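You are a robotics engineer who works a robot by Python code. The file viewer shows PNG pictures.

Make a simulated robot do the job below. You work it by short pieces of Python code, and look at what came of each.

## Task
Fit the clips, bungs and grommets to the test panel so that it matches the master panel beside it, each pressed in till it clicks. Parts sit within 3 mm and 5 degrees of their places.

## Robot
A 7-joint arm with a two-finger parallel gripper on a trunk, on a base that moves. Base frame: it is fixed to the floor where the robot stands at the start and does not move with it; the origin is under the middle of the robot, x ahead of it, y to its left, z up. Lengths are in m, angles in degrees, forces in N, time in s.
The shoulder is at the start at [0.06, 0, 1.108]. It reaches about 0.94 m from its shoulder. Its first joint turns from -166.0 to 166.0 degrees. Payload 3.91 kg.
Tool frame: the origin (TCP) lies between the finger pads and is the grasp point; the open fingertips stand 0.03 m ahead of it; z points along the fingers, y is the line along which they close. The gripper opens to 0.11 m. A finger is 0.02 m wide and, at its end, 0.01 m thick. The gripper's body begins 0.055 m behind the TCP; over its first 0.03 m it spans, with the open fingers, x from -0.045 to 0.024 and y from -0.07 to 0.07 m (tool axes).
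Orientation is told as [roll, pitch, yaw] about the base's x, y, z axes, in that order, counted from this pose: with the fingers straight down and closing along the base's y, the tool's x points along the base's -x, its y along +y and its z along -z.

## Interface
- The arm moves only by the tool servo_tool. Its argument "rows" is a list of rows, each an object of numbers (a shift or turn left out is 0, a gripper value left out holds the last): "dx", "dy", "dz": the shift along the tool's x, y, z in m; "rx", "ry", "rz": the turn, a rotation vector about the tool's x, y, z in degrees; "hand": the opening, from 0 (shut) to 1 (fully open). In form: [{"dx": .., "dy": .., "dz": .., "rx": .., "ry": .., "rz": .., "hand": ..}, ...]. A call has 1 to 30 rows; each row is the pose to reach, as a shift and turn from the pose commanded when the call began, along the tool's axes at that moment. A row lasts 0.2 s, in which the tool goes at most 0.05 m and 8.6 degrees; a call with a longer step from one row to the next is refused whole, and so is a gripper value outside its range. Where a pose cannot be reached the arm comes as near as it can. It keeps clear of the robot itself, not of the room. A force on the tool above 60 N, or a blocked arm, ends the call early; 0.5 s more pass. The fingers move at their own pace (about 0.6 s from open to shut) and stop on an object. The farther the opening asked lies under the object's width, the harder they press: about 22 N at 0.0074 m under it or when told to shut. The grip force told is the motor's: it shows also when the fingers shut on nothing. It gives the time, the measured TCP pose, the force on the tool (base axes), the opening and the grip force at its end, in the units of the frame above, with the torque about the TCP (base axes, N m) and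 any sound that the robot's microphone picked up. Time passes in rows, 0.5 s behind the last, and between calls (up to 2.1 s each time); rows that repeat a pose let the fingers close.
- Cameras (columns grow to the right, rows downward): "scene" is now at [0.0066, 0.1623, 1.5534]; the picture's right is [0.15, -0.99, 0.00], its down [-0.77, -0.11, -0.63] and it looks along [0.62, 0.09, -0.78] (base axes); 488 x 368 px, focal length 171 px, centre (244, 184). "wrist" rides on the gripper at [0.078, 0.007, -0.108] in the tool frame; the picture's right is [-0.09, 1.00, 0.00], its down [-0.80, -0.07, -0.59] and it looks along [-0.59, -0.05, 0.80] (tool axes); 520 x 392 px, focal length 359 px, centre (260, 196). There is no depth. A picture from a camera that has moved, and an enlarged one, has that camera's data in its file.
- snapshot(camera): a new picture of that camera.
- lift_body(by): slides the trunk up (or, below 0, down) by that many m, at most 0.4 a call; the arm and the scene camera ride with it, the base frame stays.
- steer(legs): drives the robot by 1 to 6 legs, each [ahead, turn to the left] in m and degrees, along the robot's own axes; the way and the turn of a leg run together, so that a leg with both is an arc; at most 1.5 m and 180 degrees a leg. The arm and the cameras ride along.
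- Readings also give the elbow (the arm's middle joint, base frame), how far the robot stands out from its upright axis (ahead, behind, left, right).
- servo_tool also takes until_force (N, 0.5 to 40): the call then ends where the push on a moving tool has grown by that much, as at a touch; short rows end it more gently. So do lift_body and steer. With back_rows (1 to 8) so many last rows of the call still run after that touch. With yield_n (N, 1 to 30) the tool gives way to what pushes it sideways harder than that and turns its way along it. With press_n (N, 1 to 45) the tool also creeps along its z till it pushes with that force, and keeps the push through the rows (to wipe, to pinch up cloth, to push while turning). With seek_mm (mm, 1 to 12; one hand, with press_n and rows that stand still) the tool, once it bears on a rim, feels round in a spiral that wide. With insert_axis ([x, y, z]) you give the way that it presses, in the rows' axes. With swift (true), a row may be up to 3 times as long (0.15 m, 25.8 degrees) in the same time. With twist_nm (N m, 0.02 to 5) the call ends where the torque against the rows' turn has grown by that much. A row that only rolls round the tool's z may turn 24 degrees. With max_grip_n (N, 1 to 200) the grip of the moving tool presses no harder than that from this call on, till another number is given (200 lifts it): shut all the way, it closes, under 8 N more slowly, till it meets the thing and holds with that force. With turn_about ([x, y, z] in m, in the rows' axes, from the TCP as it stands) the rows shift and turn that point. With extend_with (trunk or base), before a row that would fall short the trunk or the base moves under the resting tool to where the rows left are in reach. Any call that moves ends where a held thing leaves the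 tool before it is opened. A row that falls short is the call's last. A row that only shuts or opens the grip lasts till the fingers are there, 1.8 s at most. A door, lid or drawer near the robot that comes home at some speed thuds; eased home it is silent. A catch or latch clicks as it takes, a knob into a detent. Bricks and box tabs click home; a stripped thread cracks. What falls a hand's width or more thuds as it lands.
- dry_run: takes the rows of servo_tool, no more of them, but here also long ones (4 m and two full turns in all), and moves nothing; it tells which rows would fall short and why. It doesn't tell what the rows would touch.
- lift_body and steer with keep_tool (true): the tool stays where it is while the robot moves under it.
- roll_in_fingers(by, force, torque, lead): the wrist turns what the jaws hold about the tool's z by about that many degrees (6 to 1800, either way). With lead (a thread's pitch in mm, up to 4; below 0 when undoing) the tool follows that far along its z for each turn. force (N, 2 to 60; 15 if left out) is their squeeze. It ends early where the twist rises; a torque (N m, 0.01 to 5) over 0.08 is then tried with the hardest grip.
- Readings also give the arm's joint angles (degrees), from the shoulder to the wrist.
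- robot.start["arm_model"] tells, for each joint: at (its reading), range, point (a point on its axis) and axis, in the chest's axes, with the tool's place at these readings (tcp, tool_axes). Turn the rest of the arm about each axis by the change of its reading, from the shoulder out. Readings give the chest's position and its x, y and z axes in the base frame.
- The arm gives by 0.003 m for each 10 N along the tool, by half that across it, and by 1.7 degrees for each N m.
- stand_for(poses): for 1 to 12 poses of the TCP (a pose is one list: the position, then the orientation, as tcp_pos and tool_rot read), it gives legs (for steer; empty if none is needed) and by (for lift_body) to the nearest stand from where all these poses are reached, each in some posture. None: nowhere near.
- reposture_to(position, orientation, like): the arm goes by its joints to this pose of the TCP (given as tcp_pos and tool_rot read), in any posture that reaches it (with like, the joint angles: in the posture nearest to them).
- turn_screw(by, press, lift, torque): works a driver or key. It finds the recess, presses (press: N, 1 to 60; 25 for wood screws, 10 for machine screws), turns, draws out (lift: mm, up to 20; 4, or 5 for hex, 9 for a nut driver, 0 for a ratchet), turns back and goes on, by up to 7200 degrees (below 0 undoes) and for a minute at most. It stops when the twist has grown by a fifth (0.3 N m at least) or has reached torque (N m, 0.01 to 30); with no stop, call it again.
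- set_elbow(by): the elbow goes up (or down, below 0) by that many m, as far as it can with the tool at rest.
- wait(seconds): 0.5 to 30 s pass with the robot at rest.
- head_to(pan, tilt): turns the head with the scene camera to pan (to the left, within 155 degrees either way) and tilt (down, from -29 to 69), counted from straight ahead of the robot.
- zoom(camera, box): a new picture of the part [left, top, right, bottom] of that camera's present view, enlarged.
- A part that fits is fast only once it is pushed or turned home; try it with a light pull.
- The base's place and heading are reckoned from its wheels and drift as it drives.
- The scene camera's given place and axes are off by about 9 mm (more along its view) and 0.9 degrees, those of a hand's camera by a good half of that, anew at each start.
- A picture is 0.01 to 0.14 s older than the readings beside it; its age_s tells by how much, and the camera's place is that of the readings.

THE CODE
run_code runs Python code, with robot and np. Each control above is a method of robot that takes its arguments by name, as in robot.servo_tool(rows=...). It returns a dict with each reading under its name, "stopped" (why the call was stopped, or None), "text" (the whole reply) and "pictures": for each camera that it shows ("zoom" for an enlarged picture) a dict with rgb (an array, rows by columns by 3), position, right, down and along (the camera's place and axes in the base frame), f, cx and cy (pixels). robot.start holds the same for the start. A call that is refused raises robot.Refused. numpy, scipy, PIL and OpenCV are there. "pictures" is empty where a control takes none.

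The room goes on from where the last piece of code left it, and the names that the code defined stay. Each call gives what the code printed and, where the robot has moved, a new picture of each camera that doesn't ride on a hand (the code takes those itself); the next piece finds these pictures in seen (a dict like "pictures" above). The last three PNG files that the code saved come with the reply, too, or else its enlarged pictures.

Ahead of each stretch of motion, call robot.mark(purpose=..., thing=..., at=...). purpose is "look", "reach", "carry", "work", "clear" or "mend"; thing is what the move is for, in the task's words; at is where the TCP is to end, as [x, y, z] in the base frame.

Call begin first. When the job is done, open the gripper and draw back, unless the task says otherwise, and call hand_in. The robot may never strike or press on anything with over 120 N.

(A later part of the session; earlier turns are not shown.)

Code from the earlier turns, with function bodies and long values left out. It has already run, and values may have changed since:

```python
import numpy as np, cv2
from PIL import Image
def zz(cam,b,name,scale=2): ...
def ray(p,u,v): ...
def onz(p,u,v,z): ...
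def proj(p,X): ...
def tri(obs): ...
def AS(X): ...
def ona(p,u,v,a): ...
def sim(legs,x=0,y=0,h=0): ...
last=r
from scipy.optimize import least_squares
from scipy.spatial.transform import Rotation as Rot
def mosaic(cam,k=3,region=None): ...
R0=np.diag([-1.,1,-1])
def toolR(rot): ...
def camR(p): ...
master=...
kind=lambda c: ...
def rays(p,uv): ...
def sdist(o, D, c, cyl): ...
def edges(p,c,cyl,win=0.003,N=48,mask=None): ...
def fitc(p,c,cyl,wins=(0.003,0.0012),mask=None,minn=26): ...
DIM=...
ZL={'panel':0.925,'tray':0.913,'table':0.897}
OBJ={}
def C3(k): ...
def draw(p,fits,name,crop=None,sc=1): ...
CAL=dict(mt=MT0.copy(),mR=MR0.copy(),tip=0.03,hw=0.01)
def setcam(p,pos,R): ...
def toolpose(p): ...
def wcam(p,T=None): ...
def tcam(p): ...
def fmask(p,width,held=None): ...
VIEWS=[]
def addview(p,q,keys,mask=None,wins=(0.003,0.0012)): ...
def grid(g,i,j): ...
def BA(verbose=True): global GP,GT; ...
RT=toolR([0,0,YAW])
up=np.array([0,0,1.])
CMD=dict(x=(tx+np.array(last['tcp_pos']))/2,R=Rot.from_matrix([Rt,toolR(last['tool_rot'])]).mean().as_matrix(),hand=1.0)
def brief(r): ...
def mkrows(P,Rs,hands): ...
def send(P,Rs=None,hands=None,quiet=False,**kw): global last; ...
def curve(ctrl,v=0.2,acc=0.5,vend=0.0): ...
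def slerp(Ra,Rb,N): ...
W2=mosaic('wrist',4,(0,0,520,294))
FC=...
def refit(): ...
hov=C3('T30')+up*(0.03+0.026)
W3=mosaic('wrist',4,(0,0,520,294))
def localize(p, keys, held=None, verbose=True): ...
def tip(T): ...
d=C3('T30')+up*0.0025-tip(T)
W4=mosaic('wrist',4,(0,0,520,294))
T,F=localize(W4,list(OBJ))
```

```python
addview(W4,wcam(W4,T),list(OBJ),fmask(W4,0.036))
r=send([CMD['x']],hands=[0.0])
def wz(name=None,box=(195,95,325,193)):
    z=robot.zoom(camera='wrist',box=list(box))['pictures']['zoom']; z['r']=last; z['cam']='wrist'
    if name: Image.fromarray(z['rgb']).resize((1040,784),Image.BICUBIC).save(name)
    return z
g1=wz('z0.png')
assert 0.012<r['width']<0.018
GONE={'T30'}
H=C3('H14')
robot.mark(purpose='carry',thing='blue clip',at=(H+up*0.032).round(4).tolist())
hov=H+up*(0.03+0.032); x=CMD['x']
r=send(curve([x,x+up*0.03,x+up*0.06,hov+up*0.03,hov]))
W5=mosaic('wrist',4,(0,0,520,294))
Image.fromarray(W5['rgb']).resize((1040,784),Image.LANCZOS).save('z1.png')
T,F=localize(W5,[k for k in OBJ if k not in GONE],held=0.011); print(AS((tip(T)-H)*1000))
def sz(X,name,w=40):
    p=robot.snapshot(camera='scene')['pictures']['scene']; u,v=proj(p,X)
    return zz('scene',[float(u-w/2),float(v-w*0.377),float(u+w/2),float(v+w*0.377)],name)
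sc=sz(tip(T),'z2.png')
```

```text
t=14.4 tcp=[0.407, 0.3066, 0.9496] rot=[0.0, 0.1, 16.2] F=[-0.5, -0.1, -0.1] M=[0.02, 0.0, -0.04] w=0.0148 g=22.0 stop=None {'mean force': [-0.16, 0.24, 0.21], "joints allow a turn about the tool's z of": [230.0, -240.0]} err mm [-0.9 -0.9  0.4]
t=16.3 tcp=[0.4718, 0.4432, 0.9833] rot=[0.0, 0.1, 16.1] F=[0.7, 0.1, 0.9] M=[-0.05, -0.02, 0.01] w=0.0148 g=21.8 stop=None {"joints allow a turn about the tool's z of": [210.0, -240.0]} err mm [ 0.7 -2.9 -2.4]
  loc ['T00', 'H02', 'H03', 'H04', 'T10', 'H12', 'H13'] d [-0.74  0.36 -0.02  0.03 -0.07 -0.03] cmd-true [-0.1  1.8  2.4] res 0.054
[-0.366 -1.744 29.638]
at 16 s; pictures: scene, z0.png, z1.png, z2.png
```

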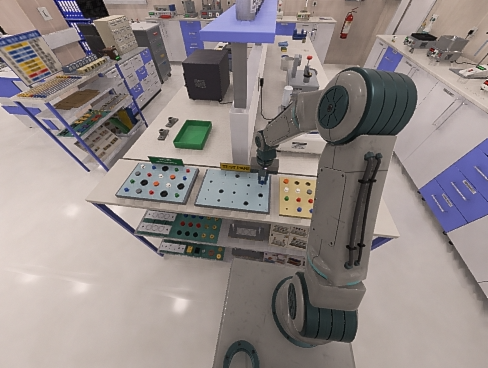

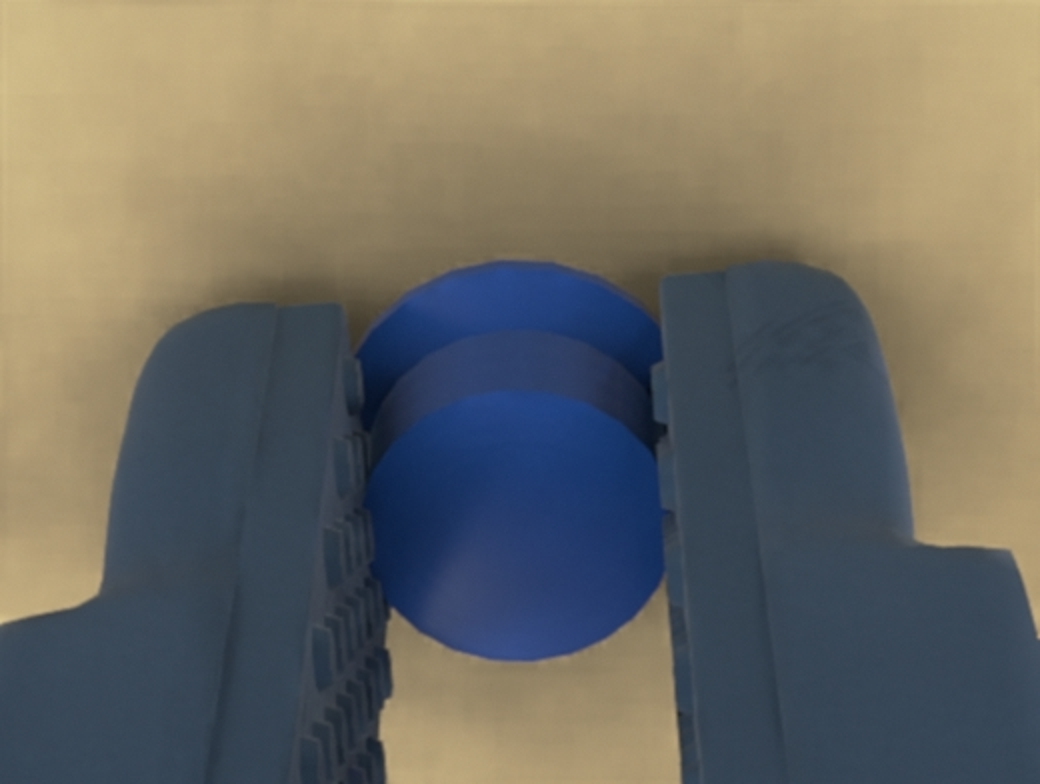

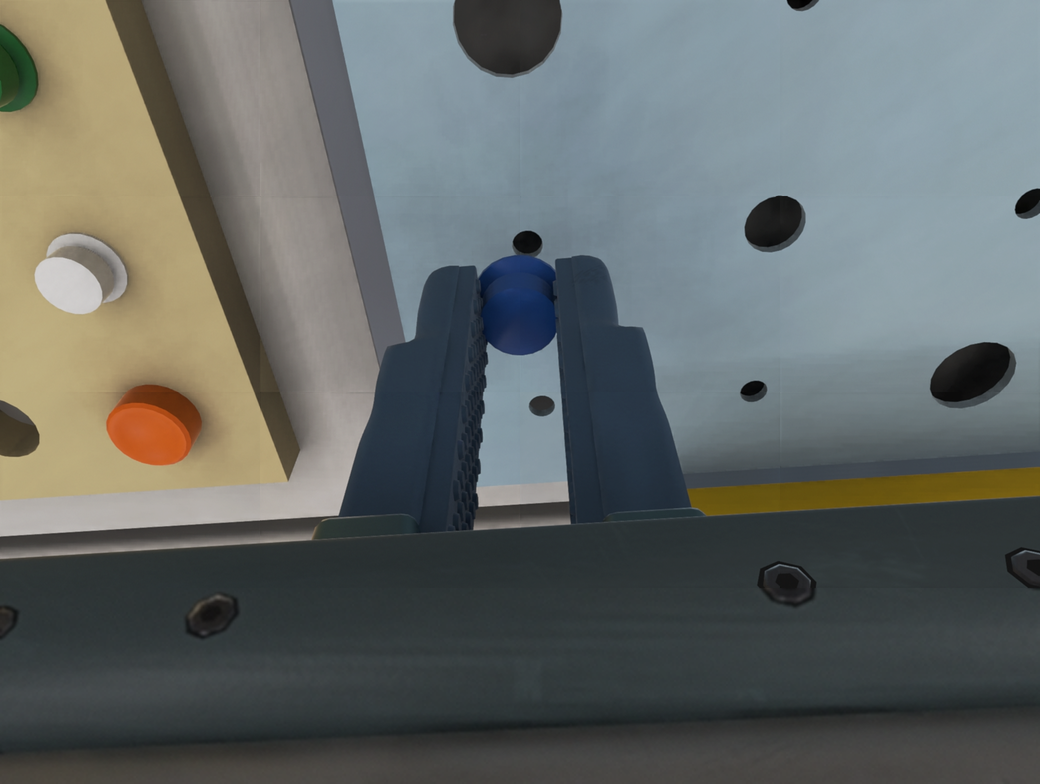

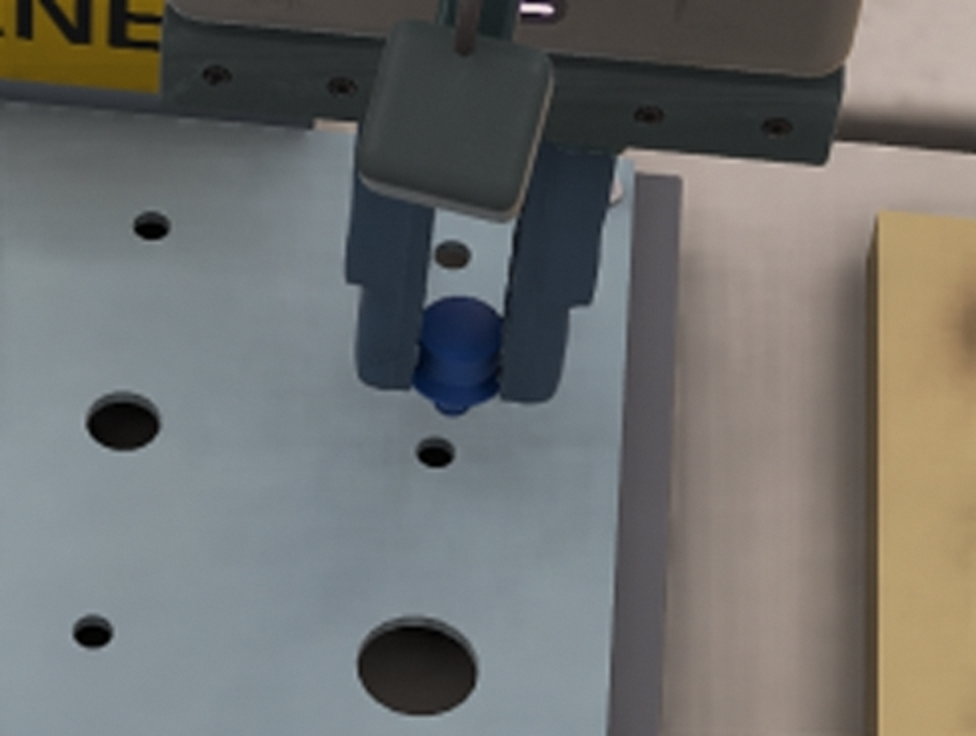

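```python
def inhand(m,zb,p=None,name=None):
    # centre of the held part's base in the tool frame (depth zb under the TCP known from the pick)
    p=p or wz(box=(182,75,338,192.6))
    q=wcam(p,(np.zeros(3),R0)); w=last['width']
    mk=np.zeros(p['rgb'].shape[:2],np.uint8); qt=tcam(p)
    for s in(-1,1):
        Pp=np.array([[x,y,z] for x in(-0.0105,0.0105) for y in(s*(w/2-0.0003),s*(w/2+0.0125)) for z in(-0.05,CAL['tip']+0.0005)]); cv2.fillConvexPoly(mk,cv2.convexHull(proj(qt,Pp).astype(np.int32)),1)
    f=fitc(q,[0,0,-zb],DIM[m],wins=(0.002,0.0007),mask=mk,minn=8)
    if f is None: return None
    if name: draw(p,{'a':f},name,sc=2)
    print('  in hand',(R0@f['c']*1000).round(2),'dr',round(f['dr'],2),'n',f['n'],f['inl'],'res',round(f['rms'],3))
    return R0@f['c']
print(inhand('clip',0.0328,g1))
off=inhand('clip',0.0328,name='z0.png')
addview(W5,wcam(W5,T),[k for k in OBJ if k not in GONE],fmask(W5,0.0148,0.011)); BA()
H=C3('H14'); T,F=localize(W5,[k for k in OBJ if k not in GONE],held=0.011)
d=H+up*0.0155-(T[0]+T[1]@off); print(d)
r=send(curve([CMD['x'],CMD['x']+d*[1,1,0.5],CMD['x']+d],acc=0.25))
W6=mosaic('wrist',4,(0,0,520,294))
T,F=localize(W6,[k for k in OBJ if k not in GONE],held=0.011); print(AS((T[0]+T[1]@off-H)*1000))
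sc=sz(tip(T),'z2.png')
```

```text
in hand [-0.12 -0.   32.8 ] dr 0.09 n 21 22 res 0.013
[-0.00011802 -0.00000027  0.0328    ]
  in hand [-0.1   0.03 32.8 ] dr 0.09 n 21 20 res 0.032
mount [-3.37  0.13  4.2   0.09  0.3   0.07 29.94  9.69] sd [0.25 0.24 0.54 0.07 0.09 0.08 0.5  0.08]
panel [414.17 554.44  16.1   50.02  59.99] [0.47 0.37 0.09 0.06 0.07]
tray [508.29 227.77  16.1   49.99  51.98] [0.37 0.3  0.09 0.06 0.06]
z [923.76 916.06 901.68] [0.65 0.65 1.07]
fingers [ 0.2  0.2  0.  -0.3  0.1 -0.3  0.   0.4 -0.1 -0.  -0.2  0. ]
0 scene 36 rms 0.35 [ 3.4  -6.69 -0.9   0.11  0.15 -0.01]
1 wrist 17 rms 0.21 [ 0.07 -0.31  0.02 -0.03 -0.03 -0.06]
2 wrist 20 rms 0.23 [ 0.01 -0.14  0.16 -0.02  0.02  0.01]
3 wrist 6 rms 0.15 [ 0.59  0.48  0.17 -0.02 -0.03  0.05]
4 wrist 5 rms 0.17 [-0.24  0.43 -0.57  0.03  0.02  0.03]
5 wrist 7 rms 0.26 [-0.42 -0.41  0.18  0.02  0.02 -0.04]
  loc ['T00', 'H02', 'H03', 'H04', 'T10', 'H12', 'H13'] d [-0.37  0.38  0.14 -0.   -0.08 -0.05] cmd-true [-0.5  1.8  2.3] res 0.057
[-0.00018275  0.00173656 -0.01134047]
t=17.1 tcp=[0.4718, 0.4472, 0.9743] rot=[0.0, 0.1, 16.2] F=[-0.1, 0.5, 0.6] M=[-0.02, 0.01, 0.0] w=0.0148 g=22.0 stop=None {"joints allow a turn about the tool's z of": [210.0, -240.0]} err mm [ 0.9 -0.6 -0. ]
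  loc ['T00', 'H02', 'H03', 'H04', 'T10', 'H13'] d [-0.25 -0.5   0.6  -0.04 -0.19 -0.06] cmd-true [-1.3  0.8 -0.1] res 0.061
[ 1.128  0.708 17.851]
at 17 s; pictures: scene, z0.png, z2.png
```

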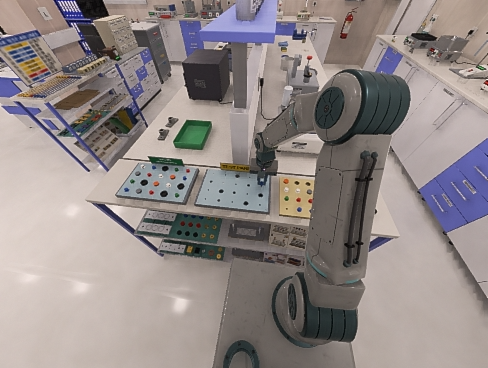

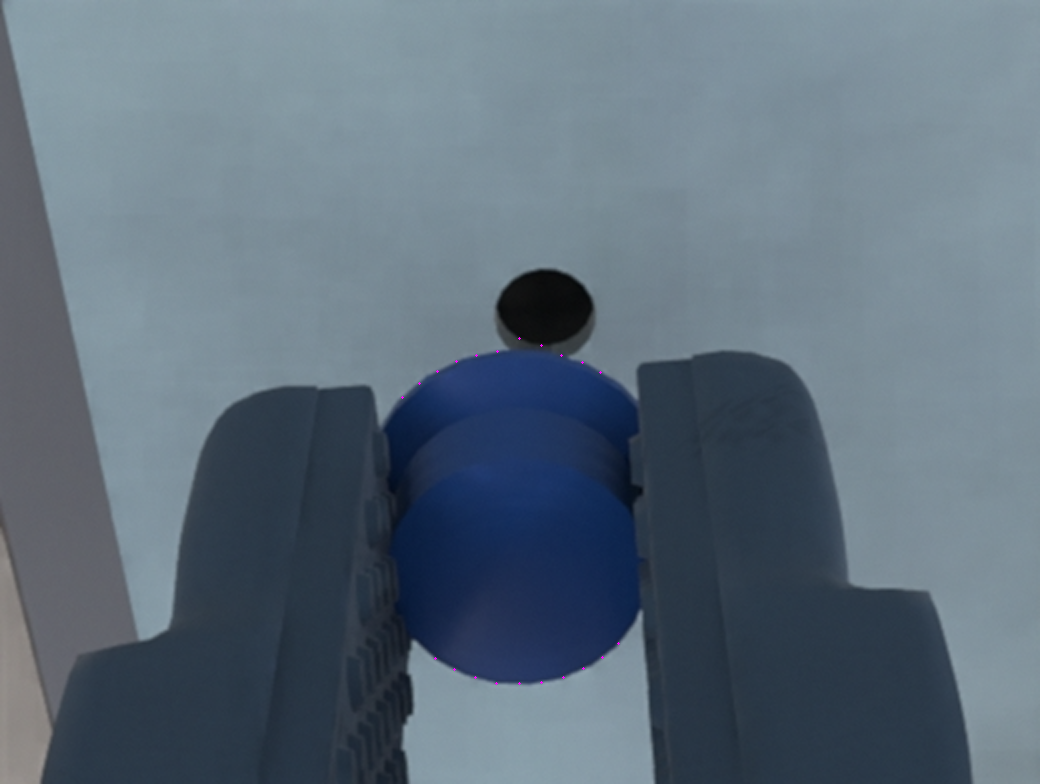

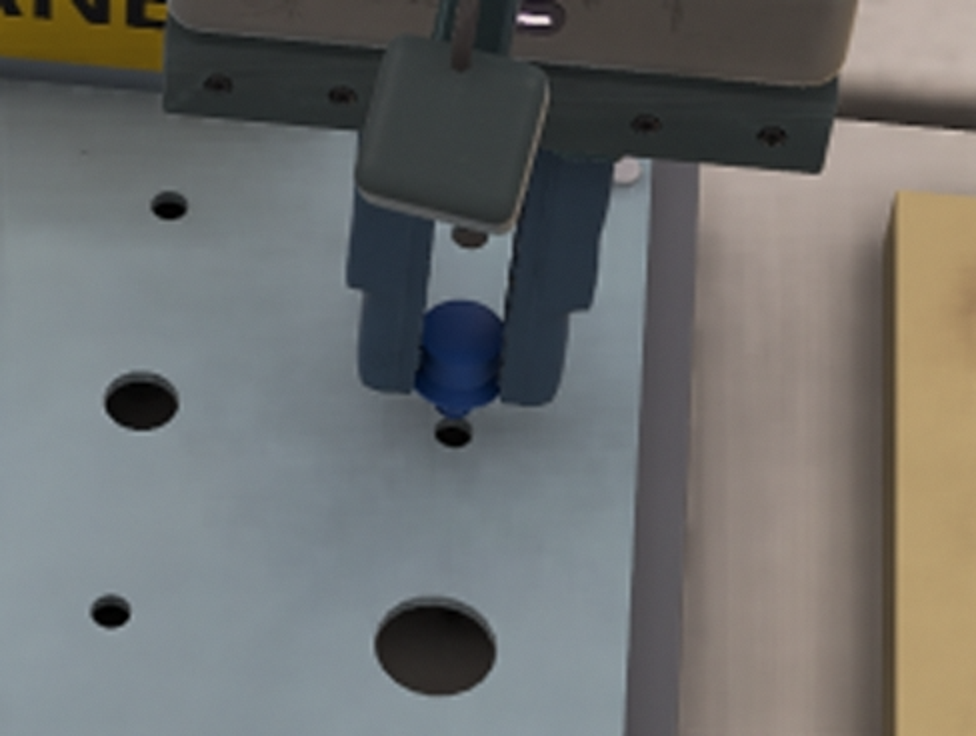

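```python
robot.mark(purpose='work',thing='blue clip',at=(H+up*0.0328).round(4).tolist())
d=H-(T[0]+T[1]@off); x=CMD['x']; zseat=x[2]+d[2]
zs=np.arange(x[2]-0.002,zseat-0.005,-0.003)
P=[np.r_[x[:2]+d[:2],z] for z in zs]
r=send(P,until_force=6); print(r['text'])
W7=mosaic('wrist',4,(0,0,520,294))
T,F=localize(W7,[k for k in OBJ if k not in GONE],held=0.011); print(AS((T[0]+T[1]@off-H)*1000))
inhand('clip',0.0328,name='z0.png')
sc=sz(tip(T),'z2.png')
```

```text
t=18.8 tcp=[0.47, 0.4458, 0.9571] rot=[0.0, 0.1, 16.2] F=[0.0, -0.3, 2.7] M=[-0.01, -0.01, 0.05] w=0.0148 g=22.3 stop=None {"joints allow a turn about the tool's z of": [210.0, -240.0], 'heard': 'snap'} err mm [ 0.  -1.   2.8]
t: 18.8
tcp_pos: [0.47, 0.4458, 0.9571]
tool_rot: [0.0, 0.1, 16.2]
ft_force: [0.0, -0.3, 2.7]
moment: [-0.01, -0.01, 0.05]
width: 0.0148
grip_force: 22.3
joint angles: [-4.1, 31.5, 18.0, 112.3, -15.0, 38.5, 30.4]
elbow: [0.2965, 0.2747, 1.413]
joints allow a turn about the tool's z of: [210.0, -240.0]
trunk travel left (down, up): [-0.553, 0.057]
robot x, y, heading: [0.0273, 0.1695, 15.0]
stands out: [0.562, 0.25, 0.258, 0.258]
chest position: [0.0247, 0.1726, 1.1077]
chest axes: [[0.9655, 0.2605, -0.0001], [-0.2605, 0.9655, 0.0001], [0.0001, 0.0, 1.0]]
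head pan, tilt: [8.4, 51.2]
heard: snap
  loc ['T00', 'H03', 'H04', 'H13', 'H23', 'H24'] d [ 0.02  0.17 -0.64  0.03 -0.   -0.02] cmd-true [-1.5  0.8 -2.2] res 0.054
[ 0.056  0.005 -0.07 ]
  in hand [-0.12  0.02 32.8 ] dr 0.08 n 21 22 res 0.021
at 19 s; pictures: scene, z0.png, z2.png
```

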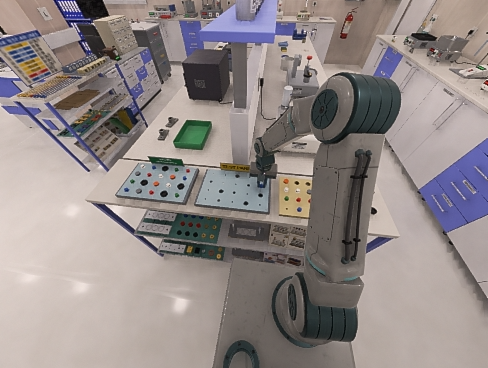

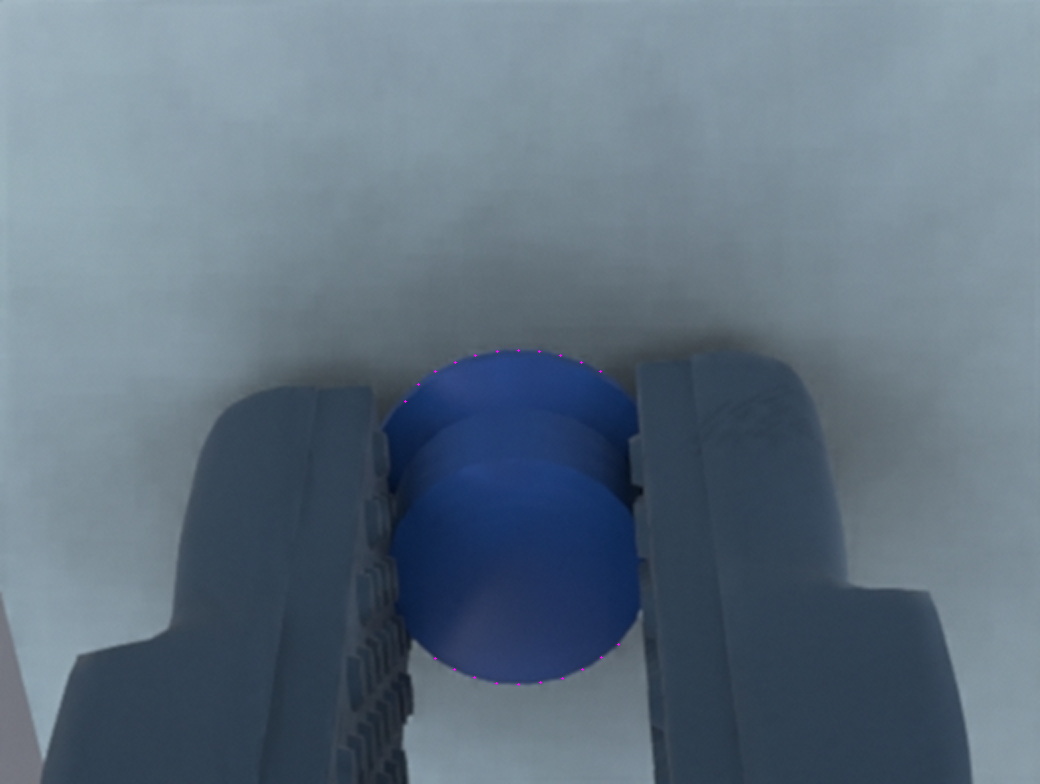

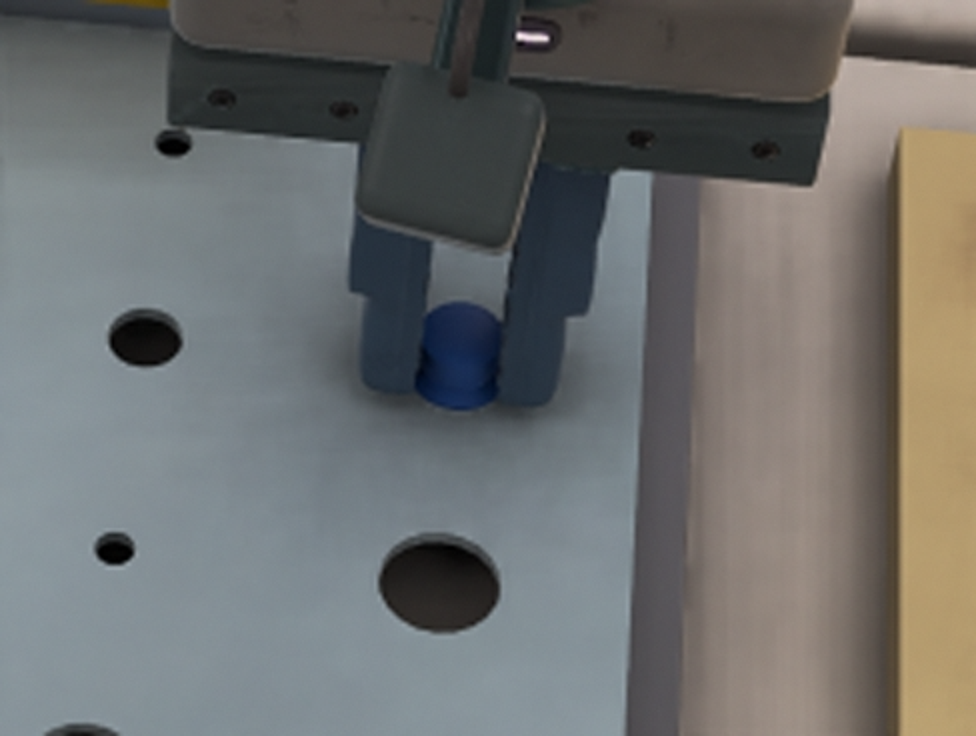

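```python
x=CMD['x'].copy()
r=send([x+up*0.002,x+up*0.004,x+up*0.004])
W8=mosaic('wrist',4,(0,0,520,294))
T,F=localize(W8,[k for k in OBJ if k not in GONE],held=0.011); print(AS((T[0]+T[1]@off-H)*1000))
_=inhand('clip',0.0328,name='z0.png')
```

```text
t=19.5 tcp=[0.47, 0.4458, 0.9571] rot=[0.0, 0.1, 16.2] F=[0.1, -0.5, -5.8] M=[0.03, -0.04, 0.0] w=0.0148 g=22.2 stop=None {"joints allow a turn about the tool's z of": [210.0, -240.0]} err mm [ 0.  -1.  -1.2]
  loc ['T00', 'H03', 'H04', 'H13', 'H23', 'H24'] d [ 0.01  0.17 -0.65  0.01 -0.   -0.02] cmd-true [-1.5  0.7  1.8] res 0.052
[ 0.057  0.003 -0.062]
  in hand [-0.12  0.02 32.8 ] dr 0.08 n 21 22 res 0.02
at 20 s; pictures: scene, z0.png
```

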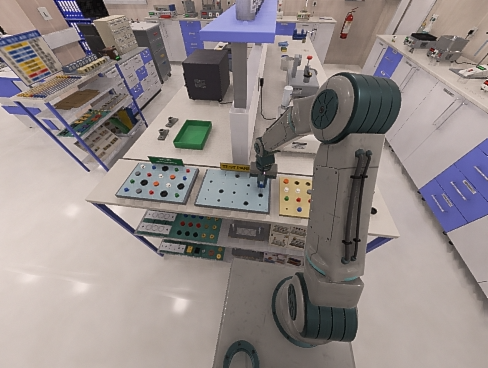

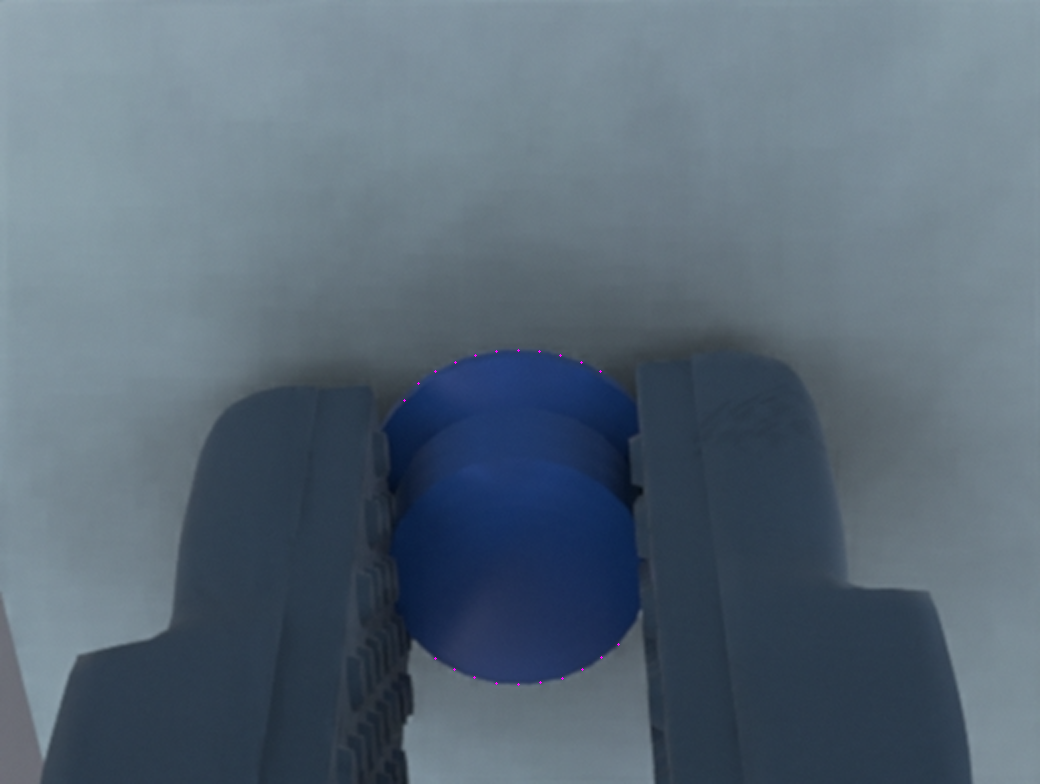

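```python
from scipy.interpolate import BSpline
def flow(ctrl,v=0.235,acc=0.6,kend=4.0,v0=0.012):
    ctrl=np.array(ctrl,float); k=min(3,len(ctrl)-1); kn=np.r_[[0]*k,np.linspace(0,1,len(ctrl)-k+1),[1]*k]
    Q=BSpline(kn,ctrl,k)(np.linspace(0,1,3000)); L=np.r_[0,np.cumsum(np.linalg.norm(np.diff(Q,axis=0),axis=1))]; D=L[-1]
    sm=(L[1:]+L[:-1])/2; vv=np.minimum(np.minimum(v,np.sqrt(2*acc*sm)),kend*(D-sm)+v0); tt=np.r_[0,np.cumsum(np.diff(L)/vv)]
    N=int(np.ceil(tt[-1]/0.2)); ts=np.arange(1,N+1)/N*tt[-1]
    return np.stack([np.interp(ts,tt,Q[:,i]) for i in range(3)],1)
def arch(a,b,ztop,va,vb):
    # straight up by va, over at ztop, straight down by vb
    h=(b-a)*[1,1,0]; D=np.linalg.norm(h); e=h/D; m=min(0.05,D/3)
    A=np.r_[a[:2],ztop]; B=np.r_[b[:2],ztop]
    return [a,a+up*va*0.5,a+up*va,A,A+e*m,B-e*m,B,b+up*vb,b+up*vb*0.5,b]
OPEN={'clip':0.036,'bung':0.042,'grom':0.050}
GRIPZ={'clip':0.0028,'bung':0.002,'grom':0.008}   # fingertip above the level the part stands on
WID={'clip':0.016,'bung':0.024,'grom':0.032}
DIM['gromH']=[(0.01594,0,0.009)]
def keys(): return [k for k in OBJ if k not in GONE]
def look(held=None,verbose=True):
    global WL
    WL=mosaic('wrist',4,(0,0,520,294)); return localize(WL,keys(),held,verbose)
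ST={}
def release(m,thing):
    robot.mark(purpose='clear',thing=thing,at=CMD['x'].round(4).tolist())
    send([CMD['x']],hands=[OPEN[m]/0.11],quiet=True)
def name_(k):
    c=OBJ[k]['col']; return 'grommet' if c=='grom' else f'{c} {kind(c)}'
BIAS=np.array([0.0003,0.0008,0.0005])
def reach(k):
    m=OBJ[k]['m']; C=C3(k); ST.clear(); ST.update(k=k,m=m,thing=name_(k),col=OBJ[k]['col'])
    g=C+up*(0.03+GRIPZ[m])
    robot.mark(purpose='reach',thing=ST['thing'],at=g.round(4).tolist())
    P=flow(arch(CMD['x'],g+up*0.013+BIAS,ZL['panel']+0.03+0.040,0.018,0.010)); N=len(P)
    h0=CMD['hand']; h1=OPEN[m]/0.11
    r=send(P,hands=[None if abs(h1-h0)<1e-4 or i<3 else h1 for i in range(N)]); assert not r['stopped']
def grasp():
    k,m=ST['k'],ST['m']; T,F=look(); assert k in F,'part not seen'
    f=fitc(wcam(WL,T),C3(k),DIM[m],wins=(0.002,0.001),mask=fmask(WL,last['width'])); C=f['c']
    d=C+up*GRIPZ[m]-tip(T); print('  part-map',((C-C3(k))*1000).round(1),'move',(d*1000).round(1)); assert np.linalg.norm(d[:2])<0.006 and -0.019<d[2]<-0.007
    x=CMD['x']; P=[x+d*[0.8,0.8,0.55],x+d*[1,1,0.93],x+d,x+d]
    r=send(P,hands=[None,None,None,0.0]); assert not r['stopped'] and WID[m]-0.0036<r['width']<WID[m]+0.001
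    GONE.add(k); T,F=look(WID[m]/2+0.003)
    zb=(T[1].T@(C-T[0]))[2]-(0.0057 if m=='grom' else 0); ST['zb']=zb; ST['hm']='gromH' if m=='grom' else m
    ST['off']=inhand(ST['hm'],zb)
STEM={'clip':0.012,'bung':0.012,'grom':0.007}
def carry(h,bias=np.array([-0.0013,0.0008,0])):
    m=ST['m']; assert master[int(h[1])][int(h[2])]==ST['col']; ST['h']=h; H=C3(h)
    seat=H-RT@ST['off']
    robot.mark(purpose='carry',thing=ST['thing'],at=seat.round(4).tolist())
    P=flow(arch(CMD['x'],seat+up*(STEM[m]+0.006)+bias,ZL['panel']+0.033+0.047,0.026,0.014))
    r=send(P); assert not r['stopped'] and r['width']>WID[m]-0.0036
    T,F=look(WID[m]/2+0.003); off=inhand(ST['hm'],ST['zb'],name='z0.png'); ST['T']=T
    if off is not None: ST['off']=off
    print('  over hole',AS((T[0]+T[1]@ST['off']-H)*1000))
OBJ['H14']['m']='clip'; DONE=['H14']
release('clip','blue clip'); reach('T31'); grasp()
f=fitc(wcam(WL),C3('T30'),[(0.005,0,0)],wins=(0.003,0.002)); print('tray hole',f['dr'],f['rms']); Image.fromarray(WL['rgb']).resize((1040,784),Image.LANCZOS).save('z1.png')
carry('H01'); sc=sz(tip(ST['T']),'z2.png',60)
```

```text
t=22.6 tcp=[0.4226, 0.2579, 0.961] rot=[0.0, 0.1, 16.2] F=[0.8, -0.5, -0.3] M=[0.04, -0.01, 0.02] w=0.0355 g=0.1 stop=None {"joints allow a turn about the tool's z of": [240.0, -230.0]} err mm [ 0.5  0.2 -1.4]
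  loc ['T21', 'T23', 'T31', 'T32', 'T33'] d [-0.15 -0.31  0.53  0.01  0.02  0.02] cmd-true [-0.2  0.3 -0.1] res 0.036
  part-map [0. 0. 0.] move [ -0.5  -0.5 -13.7]
t=23.9 tcp=[0.4227, 0.2565, 0.9482] rot=[0.0, 0.1, 16.1] F=[-0.3, -0.3, -0.3] M=[-0.01, -0.01, 0.0] w=0.0147 g=21.9 stop=None {"joints allow a turn about the tool's z of": [240.0, -230.0]} err mm [ 1.1 -0.7 -0.5]
  loc ['T23', 'T32', 'T33'] d [-0.5  -0.23  0.1  -0.03 -0.03 -0.01] cmd-true [-0.4  0.2  0.3] res 0.039
  in hand [ 0.23  0.05 32.33] dr 0.04 n 21 22 res 0.025
tray hole -0.5450943021883318 0.013346422675361902
t=27.3 tcp=[0.4676, 0.6337, 0.9746] rot=[-0.1, 0.2, 16.2] F=[-0.1, 0.2, 0.2] M=[-0.01, -0.04, 0.01] w=0.0147 g=21.9 stop=None {"joints allow a turn about the tool's z of": [170.0, -240.0]} err mm [-0.9 -0.   0.5]
  loc ['H00', 'H02', 'H03', 'H11', 'H12'] d [ 0.83  0.22 -0.44  0.04 -0.02  0.02] cmd-true [-0.7 -0.  -0.1] res 0.064
  in hand [ 0.27  0.07 32.33] dr 0.08 n 21 20 res 0.048
  over hole [-0.474  0.962 18.064]
at 27 s; pictures: scene, z1.png, z0.png, z2.png
```

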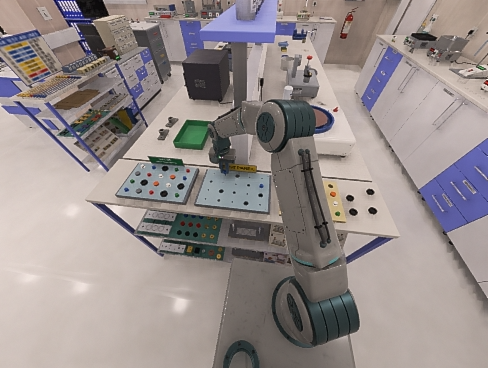

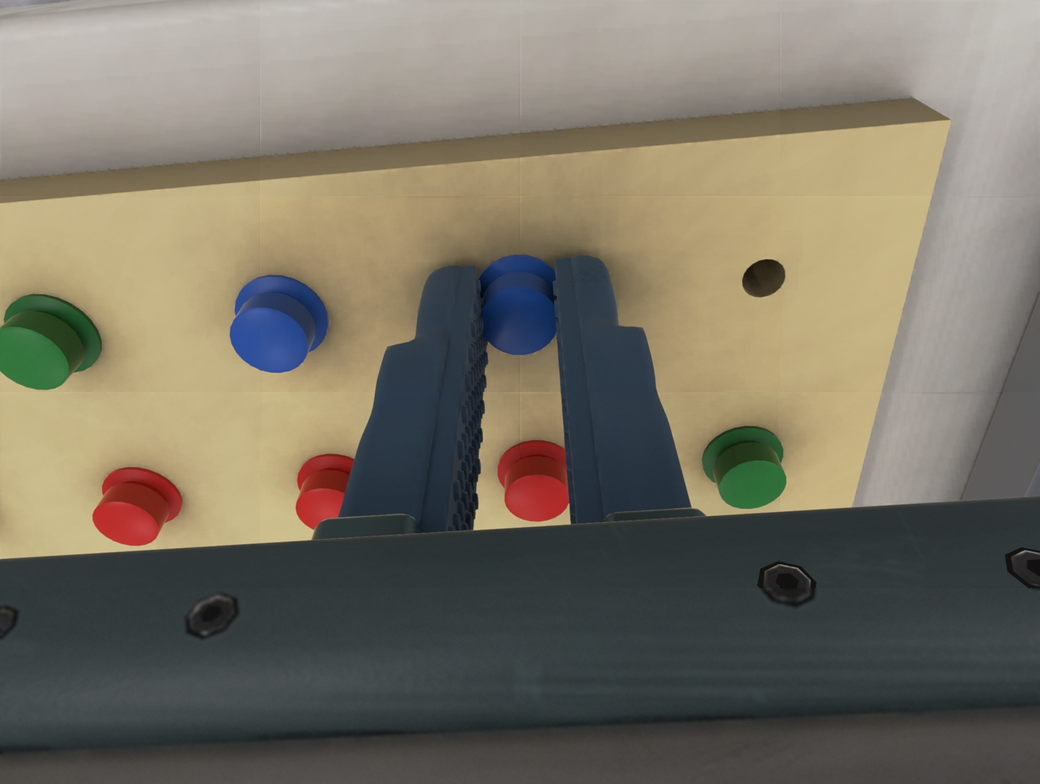

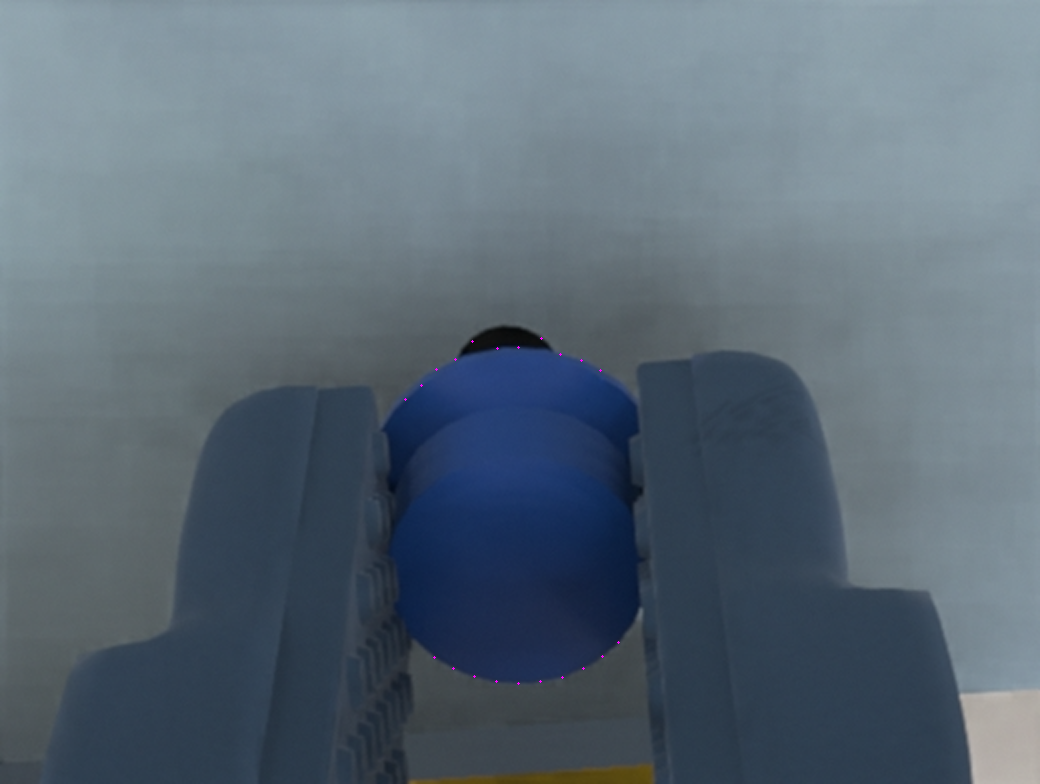

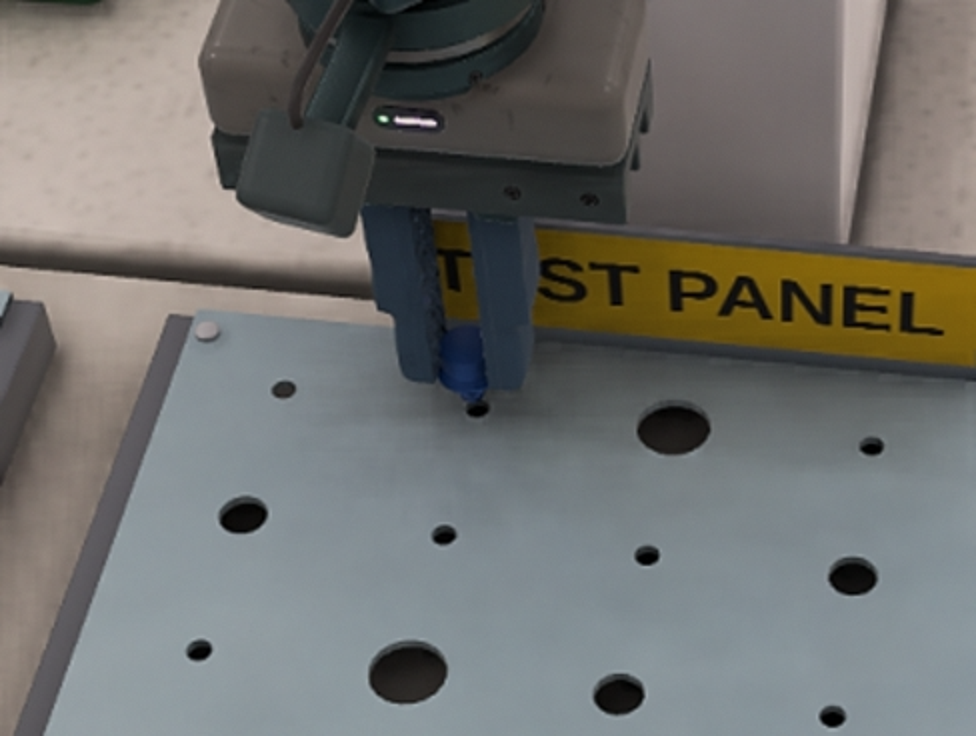

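```python
DIM['tclip']=[(0.00445,0,0)]; DIM['tbung']=[(0.0079,0,0)]
def press(over=0.0028,uf=12):
    m,h=ST['m'],ST['h']; H=C3(h); T=ST['T']
    robot.mark(purpose='work',thing=ST['thing'],at=(H-RT@ST['off']).round(4).tolist())
    d=H-(T[0]+T[1]@ST['off']); assert np.linalg.norm(d[:2])<0.004
    x=CMD['x']; zseat=x[2]+d[2]; ST['zseat']=zseat
    N=int(np.ceil((x[2]-0.002-(zseat-over))/0.0045))
    P=[np.r_[x[:2]+d[:2],z] for z in np.linspace(x[2]-0.002,zseat-over,N+1)]
    r=send(P,until_force=uf); ST['heard']=r.get('heard'); ST['rp']=r
    T,F=look(WID[m]/2+0.003); off=inhand(ST['hm'],ST['zb'],name='z0.png'); ST['T']=T
    e=AS((T[0]+T[1]@ST['off']-H)*1000); ST['e']=e; print('  seated',e)
    assert ST['heard'] and 'snap' in ST['heard'] and abs(e[2])<0.8 and not r['stopped'],'check the seat'
def pull(by=0.0014):
    m,h=ST['m'],ST['h']; H=C3(h); x=CMD['x']; z=ST['zseat']+by
    r=send([np.r_[x[:2],z-0.0008],np.r_[x[:2],z]])
    T,F=look(WID[m]/2+0.003,False); e=AS((T[0]+T[1]@ST['off']-H)*1000); print('  pulled',e)
    assert abs(e[2]-ST['e'][2])<0.4 and r['ft_force'][2]<-1.5 and not r.get('heard'),'check the pull'
    finish()
def finish():
    m,h,k=ST['m'],ST['h'],ST['k']
    OBJ[h]['m']=ST['hm']; DONE.append(h)
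    if k[0]=='T': OBJ[k]['m']='t'+m; GONE.discard(k)
    print('DONE',h,ST['thing'],len(DONE))
OBJ['T30']['m']='tclip'; GONE.discard('T30')
BIAS=np.array([0,0.0004,0])
def cycle(k,h,**kw):
    release(ST['m'],ST['thing']); reach(k); grasp(); carry(h,np.array([-0.0007,0.0002,0])); press(**kw); pull()
press(); pull()
cycle('T32','H30')
sc=sz(C3('H22'),'z2.png',90)
```

```text
t=29.0 tcp=[0.4693, 0.6329, 0.9568] rot=[0.1, 0.1, 16.2] F=[-1.4, 1.3, 6.2] M=[0.02, 0.05, 0.0] w=0.0147 g=21.9 stop=None {"joints allow a turn about the tool's z of": [180.0, -240.0], 'heard': 'snap'} err mm [ 0.  -0.   3.6]
  loc ['H00', 'H02', 'H11', 'H12'] d [ 0.16 -0.48 -0.38  0.02 -0.    0.01] cmd-true [-0.6  0.  -3. ] res 0.066
  in hand [ 0.24  0.05 32.33] dr 0.06 n 21 22 res 0.023
  seated [-0.062  0.086  0.165]
t=29.5 tcp=[0.4693, 0.6329, 0.9568] rot=[0.1, 0.1, 16.2] F=[-0.9, 1.9, -1.5] M=[0.06, 0.01, 0.0] w=0.0147 g=22.3 stop=None {"joints allow a turn about the tool's z of": [180.0, -240.0]} err mm [ 0.  -0.  -0.6]
  pulled [-0.063  0.08   0.174]
Traceback (most recent call last):
  File "code20", line 28, in <module>
    press(); pull()
             ~~~~^^
  File "code20", line 17, in pull
    assert abs(e[2]-ST['e'][2])<0.4 and r['ft_force'][2]<-1.5 and not r.get('heard'),'check the pull'
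           ^^^^^^^^^^^^^^^^^^^^^^^^^^^^^^^^^^^^^^^^^^^^^^^^^^^^^^^^^^^^^^^^^^^^^^^^^
AssertionError: check the pull
at 30 s; pictures: scene, z0.png
```

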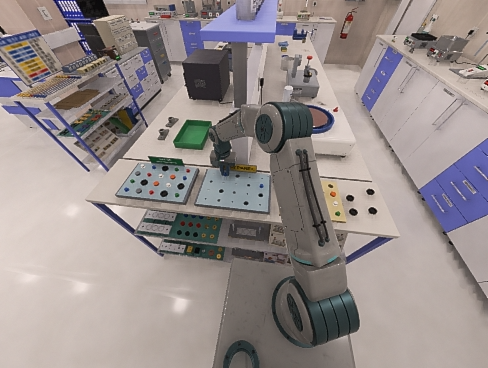

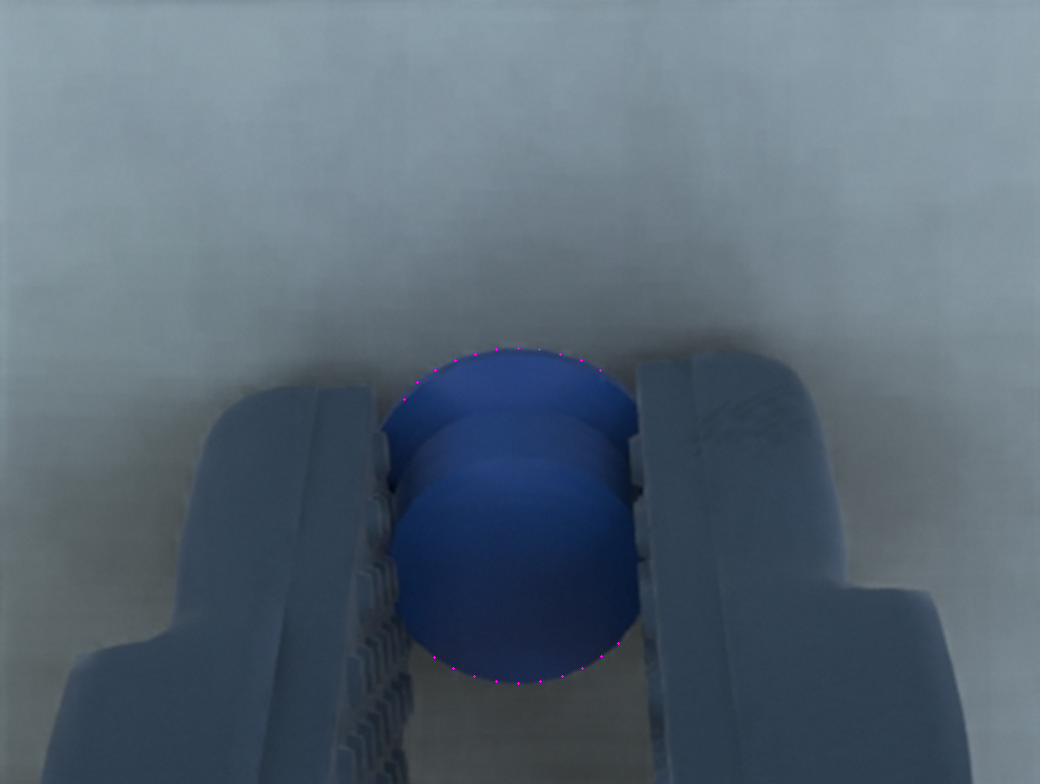

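```python
finish()
def cycle(k,h,**kw):
    release(ST['m'],ST['thing']); reach(k); grasp(); carry(h,np.array([-0.0007,0.0002,0])); press(**kw); pull(0.0022)
cycle('T32','H30')
cycle('T33','H20')
sc=sz(C3('H22'),'z2.png',90)
```

```text
DONE H01 blue clip 2
t=33.2 tcp=[0.4358, 0.2054, 0.9627] rot=[0.1, 0.2, 16.1] F=[-0.3, -0.6, 0.1] M=[-0.04, 0.04, -0.01] w=0.0354 g=0.1 stop=None {"joints allow a turn about the tool's z of": [250.0, -220.0]} err mm [-0.4 -2.   0.8]
  loc ['T20', 'T22', 'T24', 'T30', 'T31', 'T32', 'T33', 'T34'] d [0.35 0.42 0.06 0.01 0.11 0.06] cmd-true [-0.7  1.1 -0.5] res 0.04
  part-map [ 0. -0.  0.] move [ -0.5   0.6 -13.6]
t=34.6 tcp=[0.4353, 0.208, 0.9483] rot=[0.1, 0.1, 16.2] F=[-0.8, -0.1, -0.1] M=[0.0, -0.03, 0.02] w=0.0149 g=22.1 stop=None {"joints allow a turn about the tool's z of": [250.0, -220.0]} err mm [-0.5 -0.   0. ]
  loc ['T20', 'T24', 'T30', 'T31', 'T33', 'T34'] d [ 0.58 -0.09  0.16  0.02  0.22  0.02] cmd-true [-0.9  0.  -0.6] res 0.042
  in hand [ 0.35  0.02 32.85] dr 0.04 n 21 22 res 0.029
t=37.9 tcp=[0.3094, 0.6478, 0.9751] rot=[0.1, 0.1, 16.2] F=[0.4, -0.4, -0.3] M=[0.01, 0.0, 0.02] w=0.0149 g=22.3 stop=None {"joints allow a turn about the tool's z of": [170.0, -270.0]} err mm [ 0.9 -1.4  0.5]
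  loc ['H20', 'H22', 'H31', 'H32'] d [ 0.34  0.77 -0.58  0.02  0.    0.04] cmd-true [-0.9  0.3  0.1] res 0.035
  in hand [ 0.39  0.04 32.85] dr 0.09 n 21 20 res 0.043
  over hole [ 0.019 -0.071 17.927]
t=39.5 tcp=[0.3091, 0.6484, 0.9562] rot=[0.1, 0.1, 16.2] F=[-1.3, -2.1, 7.4] M=[-0.05, 0.04, 0.0] w=0.0149 g=21.8 stop=None {"joints allow a turn about the tool's z of": [170.0, -270.0], 'heard': 'snap'} err mm [ 0.7 -0.9  2.3]
  loc ['H20', 'H22', 'H31'] d [-0.2   0.25  0.14  0.03  0.01 -0.  ] cmd-true [-0.8  0.3 -2.7] res 0.027
  in hand [ 0.32  0.04 32.85] dr 0.06 n 21 22 res 0.028
  seated [ 0.01   0.033 -0.015]
t=40.0 tcp=[0.3091, 0.6484, 0.9562] rot=[0.0, 0.1, 16.2] F=[-0.5, -0.2, -3.3] M=[0.05, 0.01, 0.0] w=0.0149 g=21.7 stop=None {"joints allow a turn about the tool's z of": [170.0, -270.0]} err mm [ 0.7 -0.9 -2.7]
  pulled [ 0.03   0.023 -0.037]
DONE H30 blue clip 3
t=44.5 tcp=[0.4505, 0.1553, 0.9604] rot=[0.1, 0.2, 16.2] F=[0.3, 0.0, 0.4] M=[-0.04, 0.01, 0.01] w=0.0359 g=0.1 stop=None {"joints allow a turn about the tool's z of": [250.0, -210.0]} err mm [-0.2 -2.1 -1.5]
  loc ['T21', 'T23', 'T31', 'T32', 'T33', 'T34'] d [-0.05  0.26  0.12  0.01 -0.    0.04] cmd-true [-0.2  1.4  0.9] res 0.028
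  part-map [0. 0. 0.] move [ -0.1   0.9 -12.1]
t=45.8 tcp=[0.4505, 0.1581, 0.9508] rot=[0.0, 0.1, 16.2] F=[-0.7, 0.8, -0.6] M=[0.0, 0.01, -0.01] w=0.0145 g=22.5 stop=None {"joints allow a turn about the tool's z of": [250.0, -210.0]} err mm [-0.1 -0.3  1.1]
  loc ['T21', 'T31', 'T32', 'T34'] d [ 0.17 -0.02 -0.61  0.    0.03  0.03] cmd-true [-0.9  0.5 -0.2] res 0.03
  in hand [ 0.83  0.02 33.86] dr 0.06 n 21 22 res 0.023
t=49.3 tcp=[0.3585, 0.6651, 0.9759] rot=[0.0, 0.1, 16.2] F=[-0.7, 1.1, 0.1] M=[-0.03, 0.01, 0.02] w=0.0145 g=22.2 stop=None {"joints allow a turn about the tool's z of": [170.0, -260.0]} err mm [1.5 1.9 0.3]
  loc ['H10', 'H12', 'H21', 'H22', 'H31'] d [-0.01 -0.29  0.2   0.03  0.03  0.02] cmd-true [-1.9 -1.3 -0.5] res 0.028
  in hand [ 0.86  0.02 33.86] dr 0.07 n 20 21 res 0.034
  over hole [ 1.514  1.112 18.516]
t=50.8 tcp=[0.3572, 0.6631, 0.9585] rot=[0.3, -0.1, 16.1] F=[2.1, 3.3, 8.2] M=[0.03, -0.01, -0.04] w=0.0145 g=21.9 stop=None {"joints allow a turn about the tool's z of": [170.0, -260.0], 'heard': 'snap'} err mm [1.4 1.4 4.2]
  loc ['H10', 'H12', 'H21', 'H30', 'H31'] d [-0.25 -0.68 -0.2  -0.02  0.01  0.02] cmd-true [-1.9 -1.1 -3.4] res 0.036
  in hand [ 0.83  0.05 33.86] dr 0.06 n 21 22 res 0.028
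  seated [-0.048  0.023  0.081]
t=51.5 tcp=[0.3572, 0.6631, 0.9585] rot=[0.2, -0.1, 16.1] F=[0.7, 3.0, -3.1] M=[0.12, -0.04, -0.03] w=0.0145 g=22.2 stop=None {"joints allow a turn about the tool's z of": [170.0, -260.0]} err mm [ 1.4  1.4 -0.8]
  pulled [-0.039  0.023  0.073]
DONE H20 green clip 4
at 52 s; pictures: scene, z0.png, z2.png
```

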